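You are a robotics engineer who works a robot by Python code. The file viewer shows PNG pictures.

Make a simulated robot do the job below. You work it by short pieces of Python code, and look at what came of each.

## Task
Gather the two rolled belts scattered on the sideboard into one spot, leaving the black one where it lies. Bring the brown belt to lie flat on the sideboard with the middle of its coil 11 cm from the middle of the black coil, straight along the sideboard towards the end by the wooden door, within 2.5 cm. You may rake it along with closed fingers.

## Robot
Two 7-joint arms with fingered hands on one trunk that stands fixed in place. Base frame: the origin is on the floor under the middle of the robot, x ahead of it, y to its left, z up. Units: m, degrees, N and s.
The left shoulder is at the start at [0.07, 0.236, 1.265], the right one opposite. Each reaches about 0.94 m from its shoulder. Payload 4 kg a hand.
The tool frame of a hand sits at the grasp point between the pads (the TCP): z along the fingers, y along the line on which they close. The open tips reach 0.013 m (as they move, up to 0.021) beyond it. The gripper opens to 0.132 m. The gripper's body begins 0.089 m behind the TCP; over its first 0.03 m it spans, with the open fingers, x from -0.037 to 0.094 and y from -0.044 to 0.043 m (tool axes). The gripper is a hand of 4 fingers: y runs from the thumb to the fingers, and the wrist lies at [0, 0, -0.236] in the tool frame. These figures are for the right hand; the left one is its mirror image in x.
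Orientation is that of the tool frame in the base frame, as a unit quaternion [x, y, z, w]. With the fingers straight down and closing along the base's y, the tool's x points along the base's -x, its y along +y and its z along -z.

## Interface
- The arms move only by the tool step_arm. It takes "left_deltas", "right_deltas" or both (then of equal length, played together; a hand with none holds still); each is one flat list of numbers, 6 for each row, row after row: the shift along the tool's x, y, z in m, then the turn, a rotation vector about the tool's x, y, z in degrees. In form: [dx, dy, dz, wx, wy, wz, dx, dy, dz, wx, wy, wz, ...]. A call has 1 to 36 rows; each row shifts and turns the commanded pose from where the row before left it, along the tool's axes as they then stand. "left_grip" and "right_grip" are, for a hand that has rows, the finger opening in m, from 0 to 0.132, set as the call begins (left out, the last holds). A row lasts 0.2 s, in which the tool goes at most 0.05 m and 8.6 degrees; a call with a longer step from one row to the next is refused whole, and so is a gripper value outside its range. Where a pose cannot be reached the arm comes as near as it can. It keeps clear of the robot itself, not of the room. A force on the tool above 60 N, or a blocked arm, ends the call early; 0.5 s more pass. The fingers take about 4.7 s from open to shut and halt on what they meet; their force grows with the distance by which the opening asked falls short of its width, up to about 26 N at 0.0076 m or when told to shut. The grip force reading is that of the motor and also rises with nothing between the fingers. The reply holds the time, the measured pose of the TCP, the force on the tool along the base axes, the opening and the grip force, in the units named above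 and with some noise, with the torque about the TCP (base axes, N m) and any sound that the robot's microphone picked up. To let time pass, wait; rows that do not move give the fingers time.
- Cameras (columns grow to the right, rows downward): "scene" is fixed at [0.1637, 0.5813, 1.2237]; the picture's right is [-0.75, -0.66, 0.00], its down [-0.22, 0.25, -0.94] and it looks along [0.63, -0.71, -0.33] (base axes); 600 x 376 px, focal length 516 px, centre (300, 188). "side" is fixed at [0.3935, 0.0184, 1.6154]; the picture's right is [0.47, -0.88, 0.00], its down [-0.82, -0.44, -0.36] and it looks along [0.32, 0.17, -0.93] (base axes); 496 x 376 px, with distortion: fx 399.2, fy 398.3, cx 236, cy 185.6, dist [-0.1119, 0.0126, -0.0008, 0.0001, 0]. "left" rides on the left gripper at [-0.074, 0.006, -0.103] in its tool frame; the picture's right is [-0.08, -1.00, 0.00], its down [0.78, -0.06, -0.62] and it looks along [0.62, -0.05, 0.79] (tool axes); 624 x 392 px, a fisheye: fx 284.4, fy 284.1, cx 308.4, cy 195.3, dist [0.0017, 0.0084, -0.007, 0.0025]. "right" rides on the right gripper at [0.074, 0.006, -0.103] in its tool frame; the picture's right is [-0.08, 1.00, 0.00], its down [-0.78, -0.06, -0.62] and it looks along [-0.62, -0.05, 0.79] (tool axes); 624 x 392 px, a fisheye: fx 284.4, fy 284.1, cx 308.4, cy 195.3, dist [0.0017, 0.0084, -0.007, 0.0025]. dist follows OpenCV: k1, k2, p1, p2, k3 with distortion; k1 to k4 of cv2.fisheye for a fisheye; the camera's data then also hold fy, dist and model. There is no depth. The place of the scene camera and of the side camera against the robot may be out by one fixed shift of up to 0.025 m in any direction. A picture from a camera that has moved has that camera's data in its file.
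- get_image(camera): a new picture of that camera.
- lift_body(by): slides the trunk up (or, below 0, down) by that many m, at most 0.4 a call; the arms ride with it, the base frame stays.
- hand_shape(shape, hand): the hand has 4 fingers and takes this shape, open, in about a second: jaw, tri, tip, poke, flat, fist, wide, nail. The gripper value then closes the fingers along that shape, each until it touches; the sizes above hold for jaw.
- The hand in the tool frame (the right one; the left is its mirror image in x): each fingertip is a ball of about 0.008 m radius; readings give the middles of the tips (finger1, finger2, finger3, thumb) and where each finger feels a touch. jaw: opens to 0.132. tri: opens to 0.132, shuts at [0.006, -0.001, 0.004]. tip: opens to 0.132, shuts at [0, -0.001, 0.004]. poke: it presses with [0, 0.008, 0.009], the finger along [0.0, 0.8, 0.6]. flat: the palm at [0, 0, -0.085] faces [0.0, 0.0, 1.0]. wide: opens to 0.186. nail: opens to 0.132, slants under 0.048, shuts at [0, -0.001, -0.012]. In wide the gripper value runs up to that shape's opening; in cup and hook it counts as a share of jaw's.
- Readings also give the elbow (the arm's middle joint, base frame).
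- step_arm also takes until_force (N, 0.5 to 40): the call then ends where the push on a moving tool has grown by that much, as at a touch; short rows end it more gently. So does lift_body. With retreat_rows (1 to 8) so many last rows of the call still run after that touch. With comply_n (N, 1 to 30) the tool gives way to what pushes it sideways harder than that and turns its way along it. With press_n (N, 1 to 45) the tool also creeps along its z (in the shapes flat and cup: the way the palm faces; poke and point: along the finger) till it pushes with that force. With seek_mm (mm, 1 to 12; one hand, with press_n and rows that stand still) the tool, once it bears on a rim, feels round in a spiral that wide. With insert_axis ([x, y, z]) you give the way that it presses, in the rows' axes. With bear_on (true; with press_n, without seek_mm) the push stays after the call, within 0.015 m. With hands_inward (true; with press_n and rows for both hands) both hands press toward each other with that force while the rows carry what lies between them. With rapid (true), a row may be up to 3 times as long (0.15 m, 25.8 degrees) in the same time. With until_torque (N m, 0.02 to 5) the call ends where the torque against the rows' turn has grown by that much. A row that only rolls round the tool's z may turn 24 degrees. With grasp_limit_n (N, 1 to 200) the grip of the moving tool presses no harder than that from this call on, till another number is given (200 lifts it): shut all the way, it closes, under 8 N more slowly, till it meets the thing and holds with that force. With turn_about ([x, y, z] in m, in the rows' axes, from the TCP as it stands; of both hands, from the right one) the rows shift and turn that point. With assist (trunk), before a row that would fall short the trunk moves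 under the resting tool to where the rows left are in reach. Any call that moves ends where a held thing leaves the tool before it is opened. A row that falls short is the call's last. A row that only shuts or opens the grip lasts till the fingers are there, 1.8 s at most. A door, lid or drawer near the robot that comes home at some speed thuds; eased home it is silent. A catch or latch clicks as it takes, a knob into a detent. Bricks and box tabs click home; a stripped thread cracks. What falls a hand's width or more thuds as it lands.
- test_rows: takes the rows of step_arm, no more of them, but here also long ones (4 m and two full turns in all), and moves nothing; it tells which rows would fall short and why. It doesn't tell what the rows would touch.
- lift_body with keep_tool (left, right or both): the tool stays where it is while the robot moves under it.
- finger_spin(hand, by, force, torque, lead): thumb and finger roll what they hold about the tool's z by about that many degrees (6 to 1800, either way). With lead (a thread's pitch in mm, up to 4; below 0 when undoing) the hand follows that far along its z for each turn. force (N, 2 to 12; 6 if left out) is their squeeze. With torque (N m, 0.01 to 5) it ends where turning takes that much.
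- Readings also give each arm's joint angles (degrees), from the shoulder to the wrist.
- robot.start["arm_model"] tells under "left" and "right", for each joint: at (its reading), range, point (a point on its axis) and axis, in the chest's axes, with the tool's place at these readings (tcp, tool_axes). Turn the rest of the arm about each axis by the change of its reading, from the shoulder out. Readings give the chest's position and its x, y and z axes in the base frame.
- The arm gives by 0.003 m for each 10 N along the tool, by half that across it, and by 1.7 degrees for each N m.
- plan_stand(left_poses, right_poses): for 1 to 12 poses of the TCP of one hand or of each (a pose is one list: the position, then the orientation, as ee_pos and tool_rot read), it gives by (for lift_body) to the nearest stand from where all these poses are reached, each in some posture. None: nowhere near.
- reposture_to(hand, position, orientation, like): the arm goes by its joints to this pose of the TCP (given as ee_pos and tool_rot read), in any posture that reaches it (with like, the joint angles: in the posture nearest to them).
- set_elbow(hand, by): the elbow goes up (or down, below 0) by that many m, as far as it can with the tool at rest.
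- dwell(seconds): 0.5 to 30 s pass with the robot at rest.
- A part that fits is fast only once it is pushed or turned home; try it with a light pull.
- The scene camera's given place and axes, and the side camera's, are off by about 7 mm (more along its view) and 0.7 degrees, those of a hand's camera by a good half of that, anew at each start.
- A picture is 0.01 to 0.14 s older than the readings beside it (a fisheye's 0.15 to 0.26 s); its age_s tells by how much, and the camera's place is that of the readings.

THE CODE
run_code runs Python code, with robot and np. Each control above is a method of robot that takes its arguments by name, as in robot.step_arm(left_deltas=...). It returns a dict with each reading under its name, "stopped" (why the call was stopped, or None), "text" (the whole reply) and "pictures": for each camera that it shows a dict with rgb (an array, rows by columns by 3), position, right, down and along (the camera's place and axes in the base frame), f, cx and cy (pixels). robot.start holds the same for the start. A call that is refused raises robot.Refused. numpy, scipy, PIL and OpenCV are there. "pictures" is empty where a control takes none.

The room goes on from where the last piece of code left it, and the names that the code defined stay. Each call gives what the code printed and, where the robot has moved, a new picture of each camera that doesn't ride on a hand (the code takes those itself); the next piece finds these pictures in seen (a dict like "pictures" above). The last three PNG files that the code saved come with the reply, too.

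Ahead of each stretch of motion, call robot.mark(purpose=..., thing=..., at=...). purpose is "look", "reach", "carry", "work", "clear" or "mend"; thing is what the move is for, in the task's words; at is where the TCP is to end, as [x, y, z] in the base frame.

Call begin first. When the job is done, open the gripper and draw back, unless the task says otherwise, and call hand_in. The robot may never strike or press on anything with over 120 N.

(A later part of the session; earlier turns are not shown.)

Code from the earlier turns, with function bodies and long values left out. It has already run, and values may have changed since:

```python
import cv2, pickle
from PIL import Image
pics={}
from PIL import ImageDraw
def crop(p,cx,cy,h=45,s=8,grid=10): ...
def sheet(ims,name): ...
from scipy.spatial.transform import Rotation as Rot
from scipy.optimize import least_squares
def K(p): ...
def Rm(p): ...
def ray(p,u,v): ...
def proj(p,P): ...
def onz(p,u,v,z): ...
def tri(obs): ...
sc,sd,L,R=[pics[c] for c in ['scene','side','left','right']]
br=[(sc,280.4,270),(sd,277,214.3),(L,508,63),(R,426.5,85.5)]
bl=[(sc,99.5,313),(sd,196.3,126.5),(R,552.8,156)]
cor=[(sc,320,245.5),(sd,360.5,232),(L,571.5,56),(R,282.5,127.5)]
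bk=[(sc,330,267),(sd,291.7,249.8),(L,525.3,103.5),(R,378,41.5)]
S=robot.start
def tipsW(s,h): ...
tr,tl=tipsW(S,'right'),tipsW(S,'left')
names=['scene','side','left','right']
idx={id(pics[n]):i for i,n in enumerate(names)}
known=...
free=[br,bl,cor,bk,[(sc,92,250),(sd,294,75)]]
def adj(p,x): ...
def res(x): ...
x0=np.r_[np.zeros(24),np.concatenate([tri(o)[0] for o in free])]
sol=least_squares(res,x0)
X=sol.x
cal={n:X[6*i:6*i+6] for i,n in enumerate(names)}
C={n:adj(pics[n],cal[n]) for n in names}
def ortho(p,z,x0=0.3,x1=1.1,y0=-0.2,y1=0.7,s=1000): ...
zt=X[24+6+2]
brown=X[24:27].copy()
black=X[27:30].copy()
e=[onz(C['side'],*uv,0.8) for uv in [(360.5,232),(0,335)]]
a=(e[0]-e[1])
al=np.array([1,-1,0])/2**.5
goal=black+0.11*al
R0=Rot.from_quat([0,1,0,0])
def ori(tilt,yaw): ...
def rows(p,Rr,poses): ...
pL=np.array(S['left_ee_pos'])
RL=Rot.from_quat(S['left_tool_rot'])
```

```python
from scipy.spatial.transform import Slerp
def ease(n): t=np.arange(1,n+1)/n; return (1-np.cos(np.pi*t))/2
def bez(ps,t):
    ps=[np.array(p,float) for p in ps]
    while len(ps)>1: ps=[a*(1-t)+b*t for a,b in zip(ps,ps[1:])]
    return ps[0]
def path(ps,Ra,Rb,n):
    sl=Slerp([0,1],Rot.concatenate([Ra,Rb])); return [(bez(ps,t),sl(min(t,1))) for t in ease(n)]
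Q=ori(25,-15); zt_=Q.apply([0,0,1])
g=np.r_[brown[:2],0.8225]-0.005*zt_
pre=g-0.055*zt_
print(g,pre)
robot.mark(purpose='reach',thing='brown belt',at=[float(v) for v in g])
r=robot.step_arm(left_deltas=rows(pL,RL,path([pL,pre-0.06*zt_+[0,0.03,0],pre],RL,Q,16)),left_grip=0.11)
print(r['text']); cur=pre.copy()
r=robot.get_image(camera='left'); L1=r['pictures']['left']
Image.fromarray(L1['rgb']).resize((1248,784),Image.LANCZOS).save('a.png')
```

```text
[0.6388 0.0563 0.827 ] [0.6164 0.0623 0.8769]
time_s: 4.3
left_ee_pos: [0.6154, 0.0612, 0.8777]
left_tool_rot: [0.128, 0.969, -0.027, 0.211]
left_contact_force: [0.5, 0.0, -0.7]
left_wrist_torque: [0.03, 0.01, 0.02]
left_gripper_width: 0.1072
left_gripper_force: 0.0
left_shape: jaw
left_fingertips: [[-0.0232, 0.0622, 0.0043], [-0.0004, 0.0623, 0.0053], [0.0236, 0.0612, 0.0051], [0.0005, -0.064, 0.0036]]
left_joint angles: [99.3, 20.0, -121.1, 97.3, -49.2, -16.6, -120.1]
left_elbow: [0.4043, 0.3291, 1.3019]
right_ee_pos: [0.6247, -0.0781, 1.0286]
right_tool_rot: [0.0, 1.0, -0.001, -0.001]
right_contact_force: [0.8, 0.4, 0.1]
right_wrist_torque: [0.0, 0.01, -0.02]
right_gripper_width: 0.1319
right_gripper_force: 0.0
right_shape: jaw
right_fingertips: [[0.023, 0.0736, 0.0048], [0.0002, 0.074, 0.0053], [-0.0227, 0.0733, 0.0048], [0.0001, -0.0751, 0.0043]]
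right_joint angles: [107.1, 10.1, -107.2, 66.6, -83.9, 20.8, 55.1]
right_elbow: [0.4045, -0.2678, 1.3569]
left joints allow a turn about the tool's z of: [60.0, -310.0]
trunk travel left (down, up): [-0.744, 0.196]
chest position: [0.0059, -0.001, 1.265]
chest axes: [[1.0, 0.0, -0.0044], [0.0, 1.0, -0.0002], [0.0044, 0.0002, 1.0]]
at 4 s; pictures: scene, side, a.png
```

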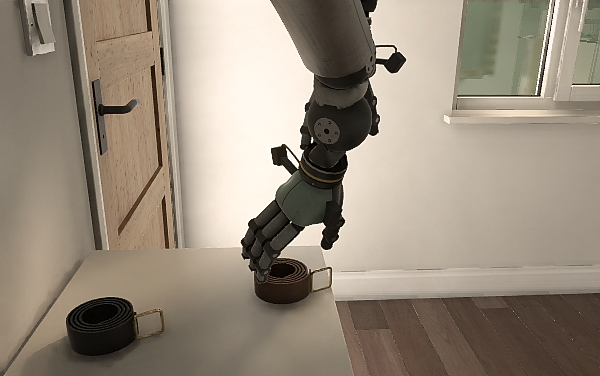

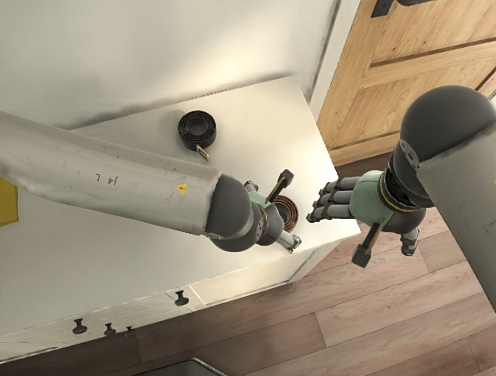

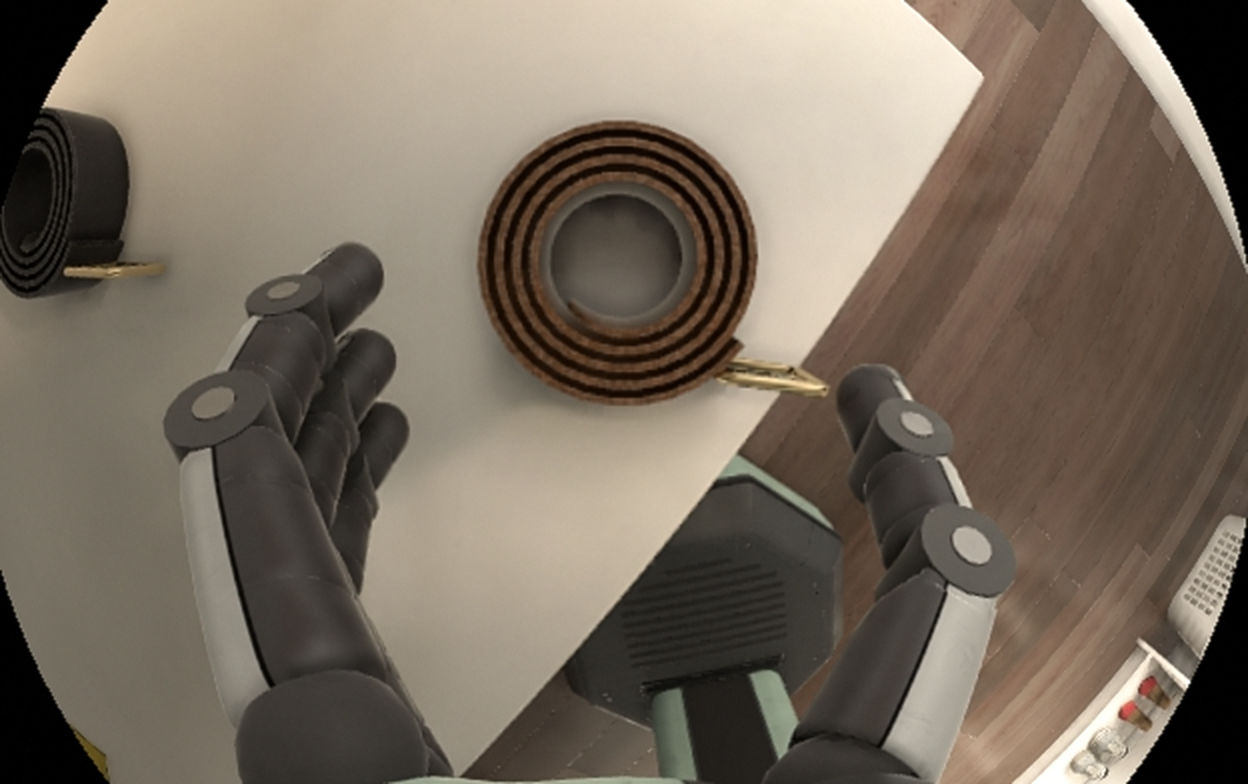

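```python
# carry the left camera's fitted offset along with the hand
def adjL(p):
    D=Rm(p)@Rm(L).T; return adj(p,np.r_[D@cal['left'][:3],D@cal['left'][3:]])
for P in (L1,adjL(L1)):
    pts=np.array([onz(P,u/2-.25,v/2-.25,0.835) for u,v in [(478,262),(758,258),(617,121),(622,405),(828,388),(725,376)]])
    print(pts,pts[:4].mean(0),np.linalg.norm(pts[0]-pts[1]),np.linalg.norm(pts[2]-pts[3]))
    print(tri([(P,308.7,131),(C['scene'],280.4,270),(C['left'],508,63)]))
    print(tri([(P,491.5,37.5),(C['right'],282.5,127.5),(C['side'],360.5,232)]))
    print(tri([(P,14,100),(C['side'],196.3,126.5),(C['scene'],99.5,313)]))
```

```text
[[ 0.6464  0.0964  0.835 ]
 [ 0.6315  0.0141  0.835 ]
 [ 0.6794  0.048   0.835 ]
 [ 0.595   0.0629  0.835 ]
 [ 0.5871 -0.0031  0.835 ]
 [ 0.5977  0.0301  0.835 ]] [0.6381 0.0554 0.835 ] 0.08363553955379813 0.08571336503263338
(array([0.6399, 0.0568, 0.8363]), [0.0025, 0.001, 0.0016])
(array([ 0.6977, -0.1146,  0.802 ]), [0.0025, 0.0009, 0.0016])
(array([0.7376, 0.3025, 0.8338]), [0.0014, 0.0011, 0.0006])
[[ 0.6485  0.0965  0.835 ]
 [ 0.6341  0.0145  0.835 ]
 [ 0.6816  0.0484  0.835 ]
 [ 0.5974  0.0629  0.835 ]
 [ 0.5899 -0.0028  0.835 ]
 [ 0.6003  0.0303  0.835 ]] [0.6404 0.0556 0.835 ] 0.08327676665932474 0.08534850040384667
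(array([0.6408, 0.0566, 0.8359]), [0.0011, 0.0005, 0.0007])
(array([ 0.6998, -0.1152,  0.7989]), [0.001, 0.0002, 0.0007])
(array([0.738 , 0.3025, 0.8338]), [0.0008, 0.0007, 0.0004])
at 4 s; pictures: none, as the robot has not moved
```

```python
g=np.array([0.6410,0.0570,0.8212])-0.005*zt_
robot.mark(purpose='reach',thing='brown belt',at=[float(v) for v in g])
r=robot.step_arm(left_deltas=rows(cur,Q,path([cur,g],Q,Q,6))); cur=g.copy()
print(r['text'][:420],r['stopped'])
if r['stopped'] is None and np.linalg.norm(r['left_contact_force'])<4:
    r=robot.step_arm(left_deltas=[0.]*6,left_grip=0.068,grasp_limit_n=10)
    print(r['text'])
r=robot.get_image(camera='left'); L2=r['pictures']['left']
Image.fromarray(L2['rgb']).resize((1248,784),Image.LANCZOS).save('a.png')
```

```text
time_s: 5.9
left_ee_pos: [0.6379, 0.0578, 0.8261]
left_tool_rot: [0.129, 0.969, -0.027, 0.211]
left_contact_force: [0.8, 0.3, 0.8]
left_wrist_torque: [0.03, -0.03, -0.03]
left_gripper_width: 0.1072
left_gripper_force: 0.1
left_shape: jaw
left_fingertips: [[-0.0232, 0.0622, 0.0043], [-0.0004, 0.0623, 0.0053], [0.0236, 0.0612, 0.0051], [0.0005, -0.064, 0.0036]]
left_joint angles: [93.1, 16.6, -123.2, 87.6, -43.9, -16.5 None
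time_s: 7.4
left_ee_pos: [0.6381, 0.0579, 0.8263]
left_tool_rot: [0.128, 0.969, -0.027, 0.211]
left_contact_force: [0.2, 0.5, -0.2]
left_mean force: [-0.16, 0.27, 0.3]
left_wrist_torque: [0.0, 0.01, -0.02]
left_gripper_width: 0.0771
left_gripper_force: 9.9
left_shape: jaw
left_fingertips: [[-0.0223, 0.0449, 0.006], [-0.0001, 0.0486, 0.0053], [0.0231, 0.0411, 0.0062], [-0.0001, -0.0529, 0.0041]]
left_touch: [[-0.0215, 0.0387, 0.0047], [-0.0005, 0.0429, 0.0052], [0.0202, 0.0346, 0.0074], [-0.0007, -0.0451, 0.0047]]
left_joint angles: [93.1, 16.6, -123.2, 87.6, -43.9, -16.5, -125.2]
left_elbow: [0.4098, 0.3105, 1.2658]
right_ee_pos: [0.6248, -0.0781, 1.0285]
right_tool_rot: [0.0, 1.0, -0.001, -0.001]
right_contact_force: [0.4, 0.3, -0.8]
right_mean force: [-0.17, -0.15, 0.21]
right_wrist_torque: [0.0, 0.02, -0.03]
right_gripper_width: 0.1319
right_gripper_force: 0.1
right_shape: jaw
right_fingertips: [[0.023, 0.0736, 0.0048], [0.0002, 0.074, 0.0053], [-0.0227, 0.0733, 0.0048], [0.0001, -0.0751, 0.0043]]
right_joint angles: [107.1, 10.1, -107.2, 66.6, -83.9, 20.8, 55.1]
right_elbow: [0.4045, -0.2678, 1.3569]
left joints allow a turn about the tool's z of: [60.0, -360.0]
trunk travel left (down, up): [-0.744, 0.196]
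chest position: [0.0061, -0.001, 1.265]
chest axes: [[1.0, 0.0, -0.0046], [0.0, 1.0, -0.0002], [0.0046, 0.0002, 1.0]]
at 7 s; pictures: scene, side, a.png
```

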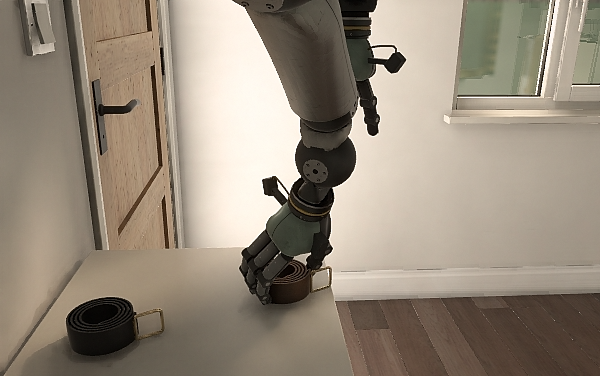

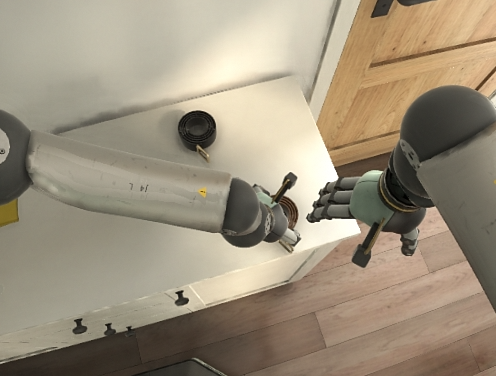

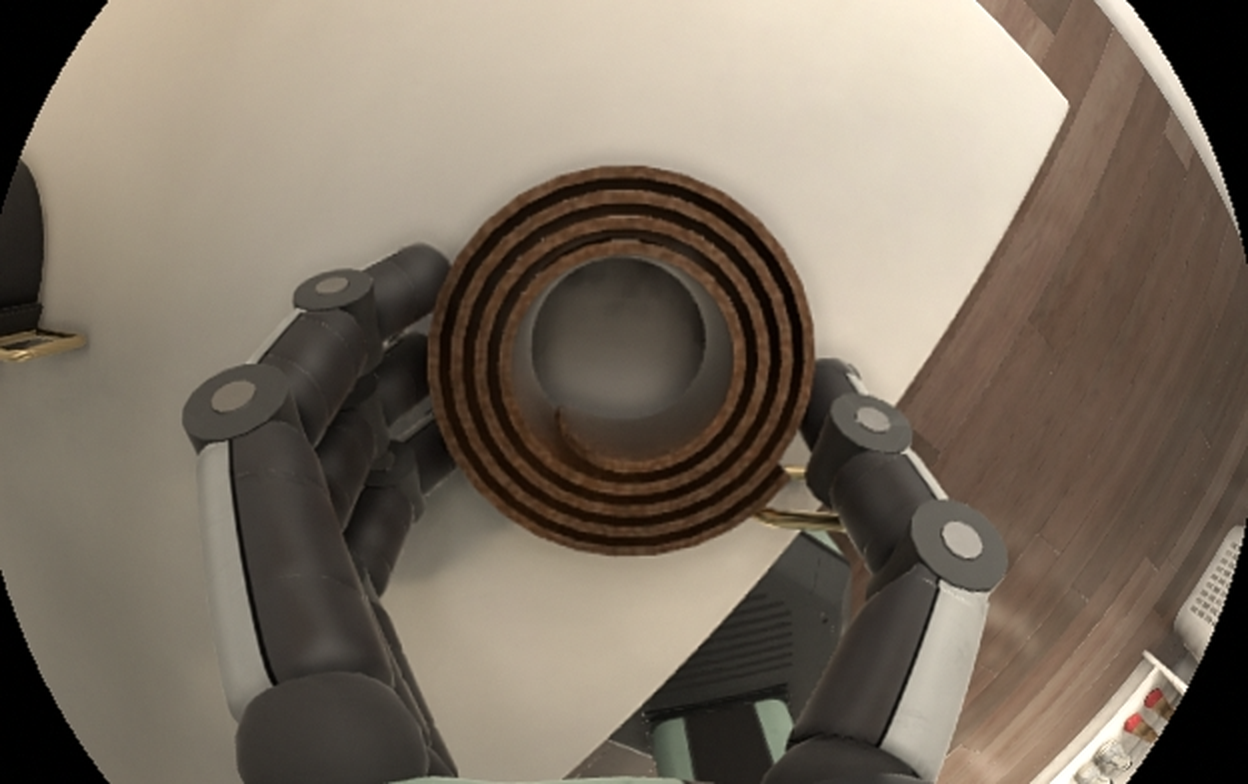

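```python
P=adjL(L2)
c=np.mean([onz(P,u/2-.25,v/2-.25,0.835) for u,v in [(428,360),(815,355),(622,165),(625,555)]],0); print(c)
black=np.array([0.738,0.3025,0.834]); goal=black+0.11*al
place=g+np.r_[(goal-c)[:2],0]; above=place+[0,0,0.012]
ps=path([cur,cur+[0,0,0.065],place+[0.002,-0.02,0.07],above],Q,Q,15)
rw=rows(cur,Q,ps); t=robot.test_rows(left_deltas=rows(cur,Q,ps+[(place,Q)]));print(place,t['text'])
if t['text'].startswith('every row'):
    robot.mark(purpose='carry',thing='brown belt',at=[float(v) for v in place])
    r=robot.step_arm(left_deltas=rw); cur=above.copy(); print(r['text'])
    r=robot.get_image(camera='left'); L3=r['pictures']['left']
    Image.fromarray(L3['rgb']).resize((1248,784),Image.LANCZOS).save('a.png')
```

```text
[0.6426 0.0565 0.835 ]
[0.8121 0.2258 0.8257] every row is in reach
left fingertips at the last pose, as now bent (base frame): [[0.845, 0.263, 0.831], [0.826, 0.272, 0.822], [0.804, 0.27, 0.812], [0.799, 0.175, 0.823]]
time_s: 11.3
left_ee_pos: [0.8107, 0.2247, 0.8408]
left_tool_rot: [0.129, 0.968, -0.027, 0.216]
left_contact_force: [-0.2, 0.8, -1.2]
left_wrist_torque: [0.02, 0.04, 0.01]
left_gripper_width: 0.0764
left_gripper_force: 9.9
left_shape: jaw
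left_fingertips: [[-0.0223, 0.0449, 0.006], [-0.0007, 0.0478, 0.0051], [0.0231, 0.0411, 0.0062], [-0.0001, -0.0529, 0.0041]]
left_touch: [[-0.0228, 0.0392, 0.0055], [0.0, 0.0435, 0.0052], [0.021, 0.0341, 0.0069], [-0.0009, -0.0459, 0.0047]]
left_joint angles: [87.8, 15.0, -129.0, 41.0, -35.0, 16.5, -151.6]
left_elbow: [0.4119, 0.3016, 1.2326]
right_ee_pos: [0.625, -0.0778, 1.0285]
right_tool_rot: [0.0, 1.0, -0.001, -0.001]
right_contact_force: [-0.6, 0.1, -0.5]
right_wrist_torque: [0.0, 0.02, 0.0]
right_gripper_width: 0.1319
right_gripper_force: 0.0
right_shape: jaw
right_fingertips: [[0.023, 0.0736, 0.0048], [0.0002, 0.074, 0.0053], [-0.0227, 0.0733, 0.0048], [0.0001, -0.0751, 0.0043]]
right_joint angles: [107.1, 10.2, -107.1, 66.8, -83.9, 20.8, 55.2]
right_elbow: [0.4045, -0.2678, 1.3569]
left joints allow a turn about the tool's z of: [30.0, -360.0]
trunk travel left (down, up): [-0.744, 0.196]
chest position: [0.0059, 0.0004, 1.2635]
chest axes: [[1.0, 0.0, -0.0051], [0.0, 1.0, -0.0006], [0.0051, 0.0006, 1.0]]
at 11 s; pictures: scene, side, a.png
```

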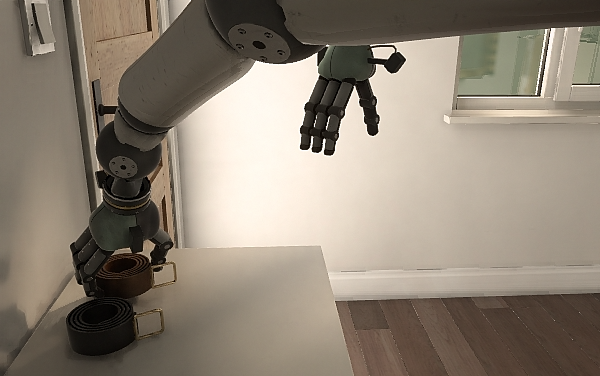

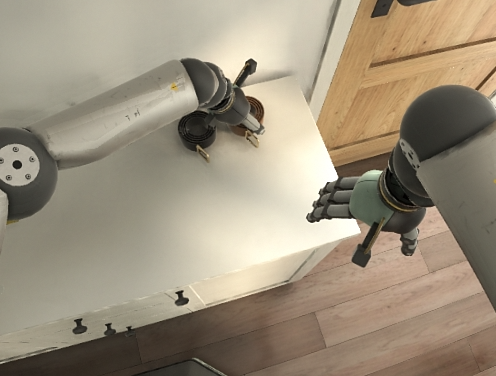

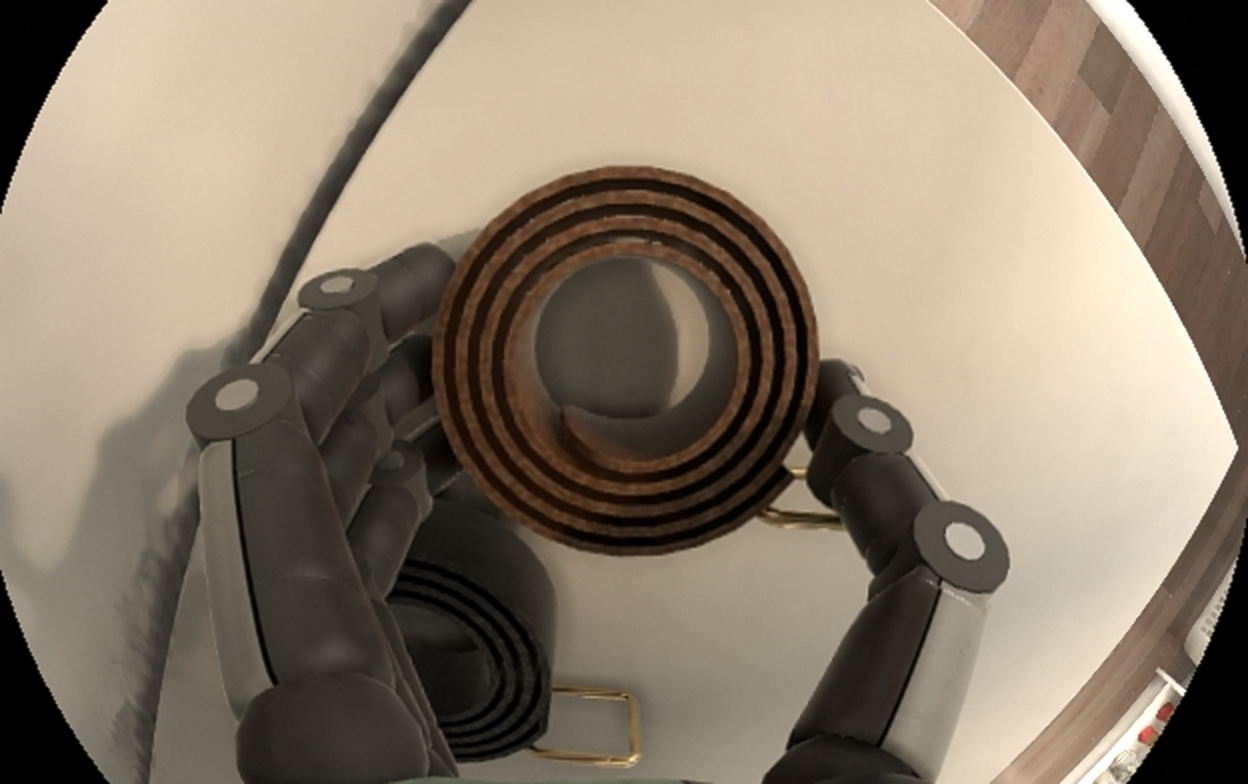

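```python
end=cur+[0.0015,0.001,-0.0165]
robot.mark(purpose='carry',thing='brown belt',at=[float(v) for v in place])
ps=[(cur+(end-cur)*f,Q) for f in (0.25,0.5,0.7,0.83,0.92,1.0)]
r=robot.step_arm(left_deltas=rows(cur,Q,ps),until_force=3); print(r['stopped'],r['text'])
```

```text
stopped in row 6 (left hand): the force on the tool changed by as much as was asked; the commanded pose now lies on the row's line, as far along as the tool got time_s: 13.2
left_ee_pos: [0.813, 0.2263, 0.8263]
left_tool_rot: [0.129, 0.968, -0.027, 0.216]
left_contact_force: [0.2, 0.2, -0.8]
left_wrist_torque: [-0.02, 0.04, 0.0]
left_gripper_width: 0.0764
left_gripper_force: 10.2
left_shape: jaw
left_fingertips: [[-0.0223, 0.0449, 0.006], [-0.0007, 0.0478, 0.0051], [0.0231, 0.0411, 0.0062], [-0.0001, -0.0529, 0.0041]]
left_touch: [[-0.0221, 0.0387, 0.0048], [-0.0002, 0.0428, 0.0057], [0.0199, 0.0338, 0.007], [-0.0017, -0.0441, 0.0049]]
left_joint angles: [85.7, 13.6, -129.7, 37.4, -33.9, 17.8, -151.9]
left_elbow: [0.4087, 0.2923, 1.2173]
right_ee_pos: [0.6249, -0.0778, 1.0283]
right_tool_rot: [0.0, 1.0, -0.001, -0.001]
right_contact_force: [-0.2, 0.3, 0.2]
right_wrist_torque: [0.01, 0.01, 0.03]
right_gripper_width: 0.1319
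right_gripper_force: 0.3
right_shape: jaw
right_fingertips: [[0.023, 0.0736, 0.0048], [0.0002, 0.074, 0.0053], [-0.0227, 0.0733, 0.0048], [0.0001, -0.0751, 0.0043]]
right_joint angles: [107.1, 10.2, -107.2, 66.8, -83.9, 20.8, 55.2]
right_elbow: [0.4045, -0.2678, 1.3569]
left joints allow a turn about the tool's z of: [30.0, -360.0]
trunk travel left (down, up): [-0.744, 0.196]
chest position: [0.0057, 0.0003, 1.2635]
chest axes: [[1.0, 0.0, -0.005], [0.0, 1.0, -0.0005], [0.005, 0.0005, 1.0]]
stopped in row 6 (left hand): the force on the tool changed by as much as was asked; the commanded pose now lies on the row's line, as far along as the tool got
at 13 s; pictures: scene, side
```

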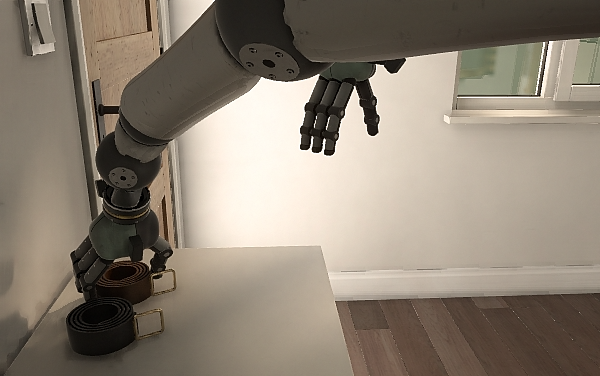

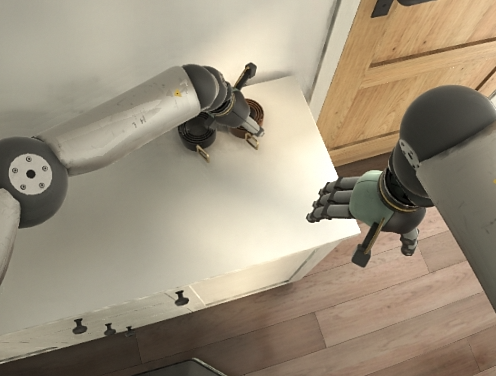

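```python
cur=np.array(r['left_ee_pos']); out=np.array([0.755,0.235,0.965])
robot.mark(purpose='clear',thing='brown belt',at=[float(v) for v in out])
r=robot.step_arm(left_deltas=[0.]*6,left_grip=0.104); print(r['left_gripper_width'],r['left_fingertips'],r.get('left_touch'),r['stopped'])
if r['left_gripper_width']>0.095 and not r.get('left_touch'):
    r=robot.step_arm(left_deltas=rows(cur,Q,path([cur,cur+[0,0,0.085],out],Q,Q,9))); print(r['text'])
F={c:robot.get_image(camera=c)['pictures'][c] for c in names}
Image.fromarray(F['left']['rgb']).resize((1248,784),Image.LANCZOS).save('a.png')
kw=dict(x0=0.64,x1=0.92,y0=0.11,y1=0.39,s=2000)
sheet([ortho(adjL(F['left']),0.835,**kw),ortho(adj(F['scene'],cal['scene']),0.8345,**kw),ortho(adj(F['side'],cal['side']),0.835,**kw)],'b.png')
```

```text
0.1046 [[-0.0225, 0.0604, 0.0062], [-0.0003, 0.06, 0.0044], [0.0231, 0.0607, 0.0061], [-0.0006, -0.0612, 0.0042]] None None
time_s: 17.5
left_ee_pos: [0.7537, 0.2342, 0.9644]
left_tool_rot: [0.129, 0.968, -0.027, 0.216]
left_contact_force: [0.0, 0.2, -0.3]
left_wrist_torque: [0.0, -0.01, -0.02]
left_gripper_width: 0.1048
left_gripper_force: 0.0
left_shape: jaw
left_fingertips: [[-0.0225, 0.0604, 0.0062], [-0.0003, 0.06, 0.0044], [0.0231, 0.0607, 0.0061], [-0.0006, -0.0612, 0.0042]]
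left_joint angles: [106.6, 30.1, -125.7, 73.4, -45.4, 8.0, -146.4]
left_elbow: [0.3792, 0.3879, 1.3368]
right_ee_pos: [0.6248, -0.0776, 1.0286]
right_tool_rot: [0.0, 1.0, -0.001, -0.001]
right_contact_force: [0.0, -0.3, -1.0]
right_wrist_torque: [0.0, -0.01, 0.05]
right_gripper_width: 0.1319
right_gripper_force: 0.0
right_shape: jaw
right_fingertips: [[0.023, 0.0736, 0.0048], [0.0002, 0.074, 0.0053], [-0.0227, 0.0733, 0.0048], [0.0001, -0.0751, 0.0043]]
right_joint angles: [107.1, 10.1, -107.2, 66.7, -83.9, 20.8, 55.1]
right_elbow: [0.4045, -0.2678, 1.3569]
left joints allow a turn about the tool's z of: [40.0, -360.0]
trunk travel left (down, up): [-0.744, 0.196]
chest position: [0.0056, 0.0012, 1.264]
chest axes: [[1.0, 0.0, -0.0046], [0.0, 1.0, -0.0008], [0.0046, 0.0008, 1.0]]
at 18 s; pictures: scene, side, a.png, b.png
```

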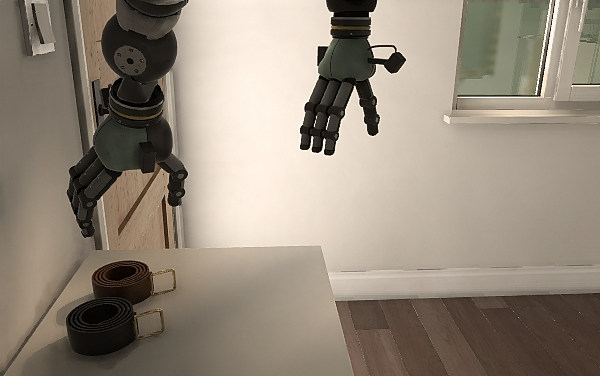

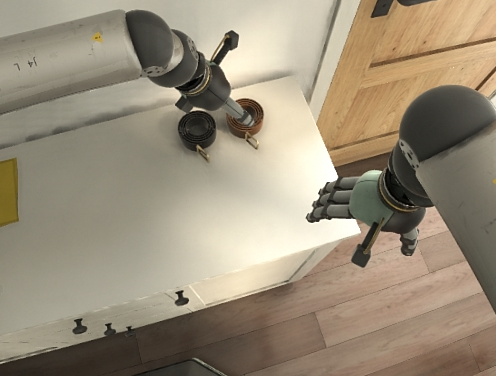

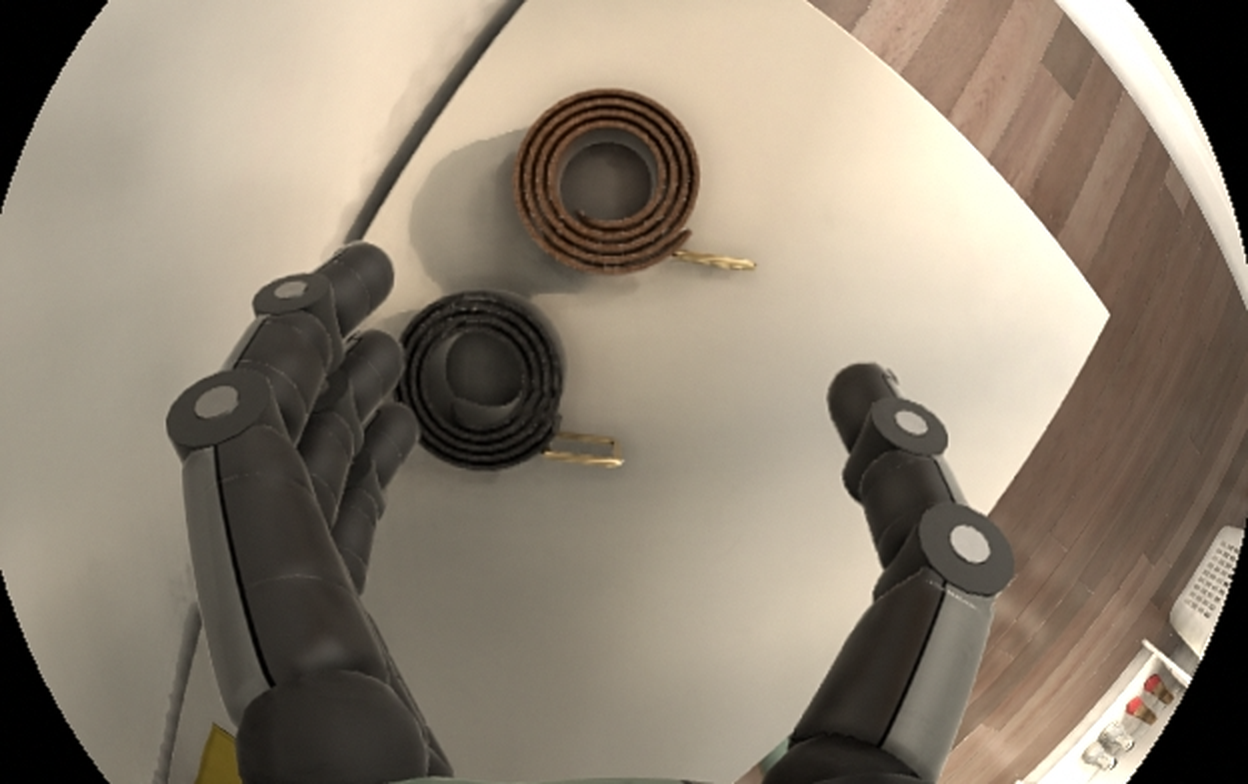

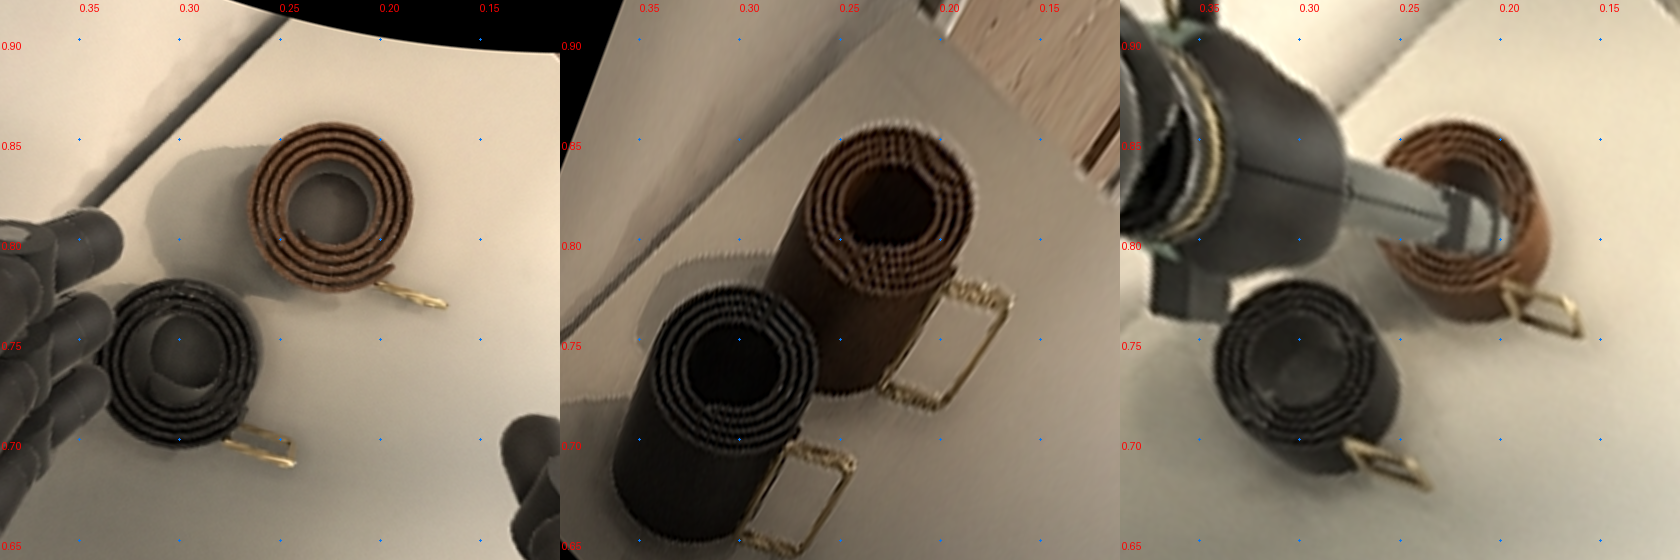

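Request:
hand_in()

```text
Handed in.
```

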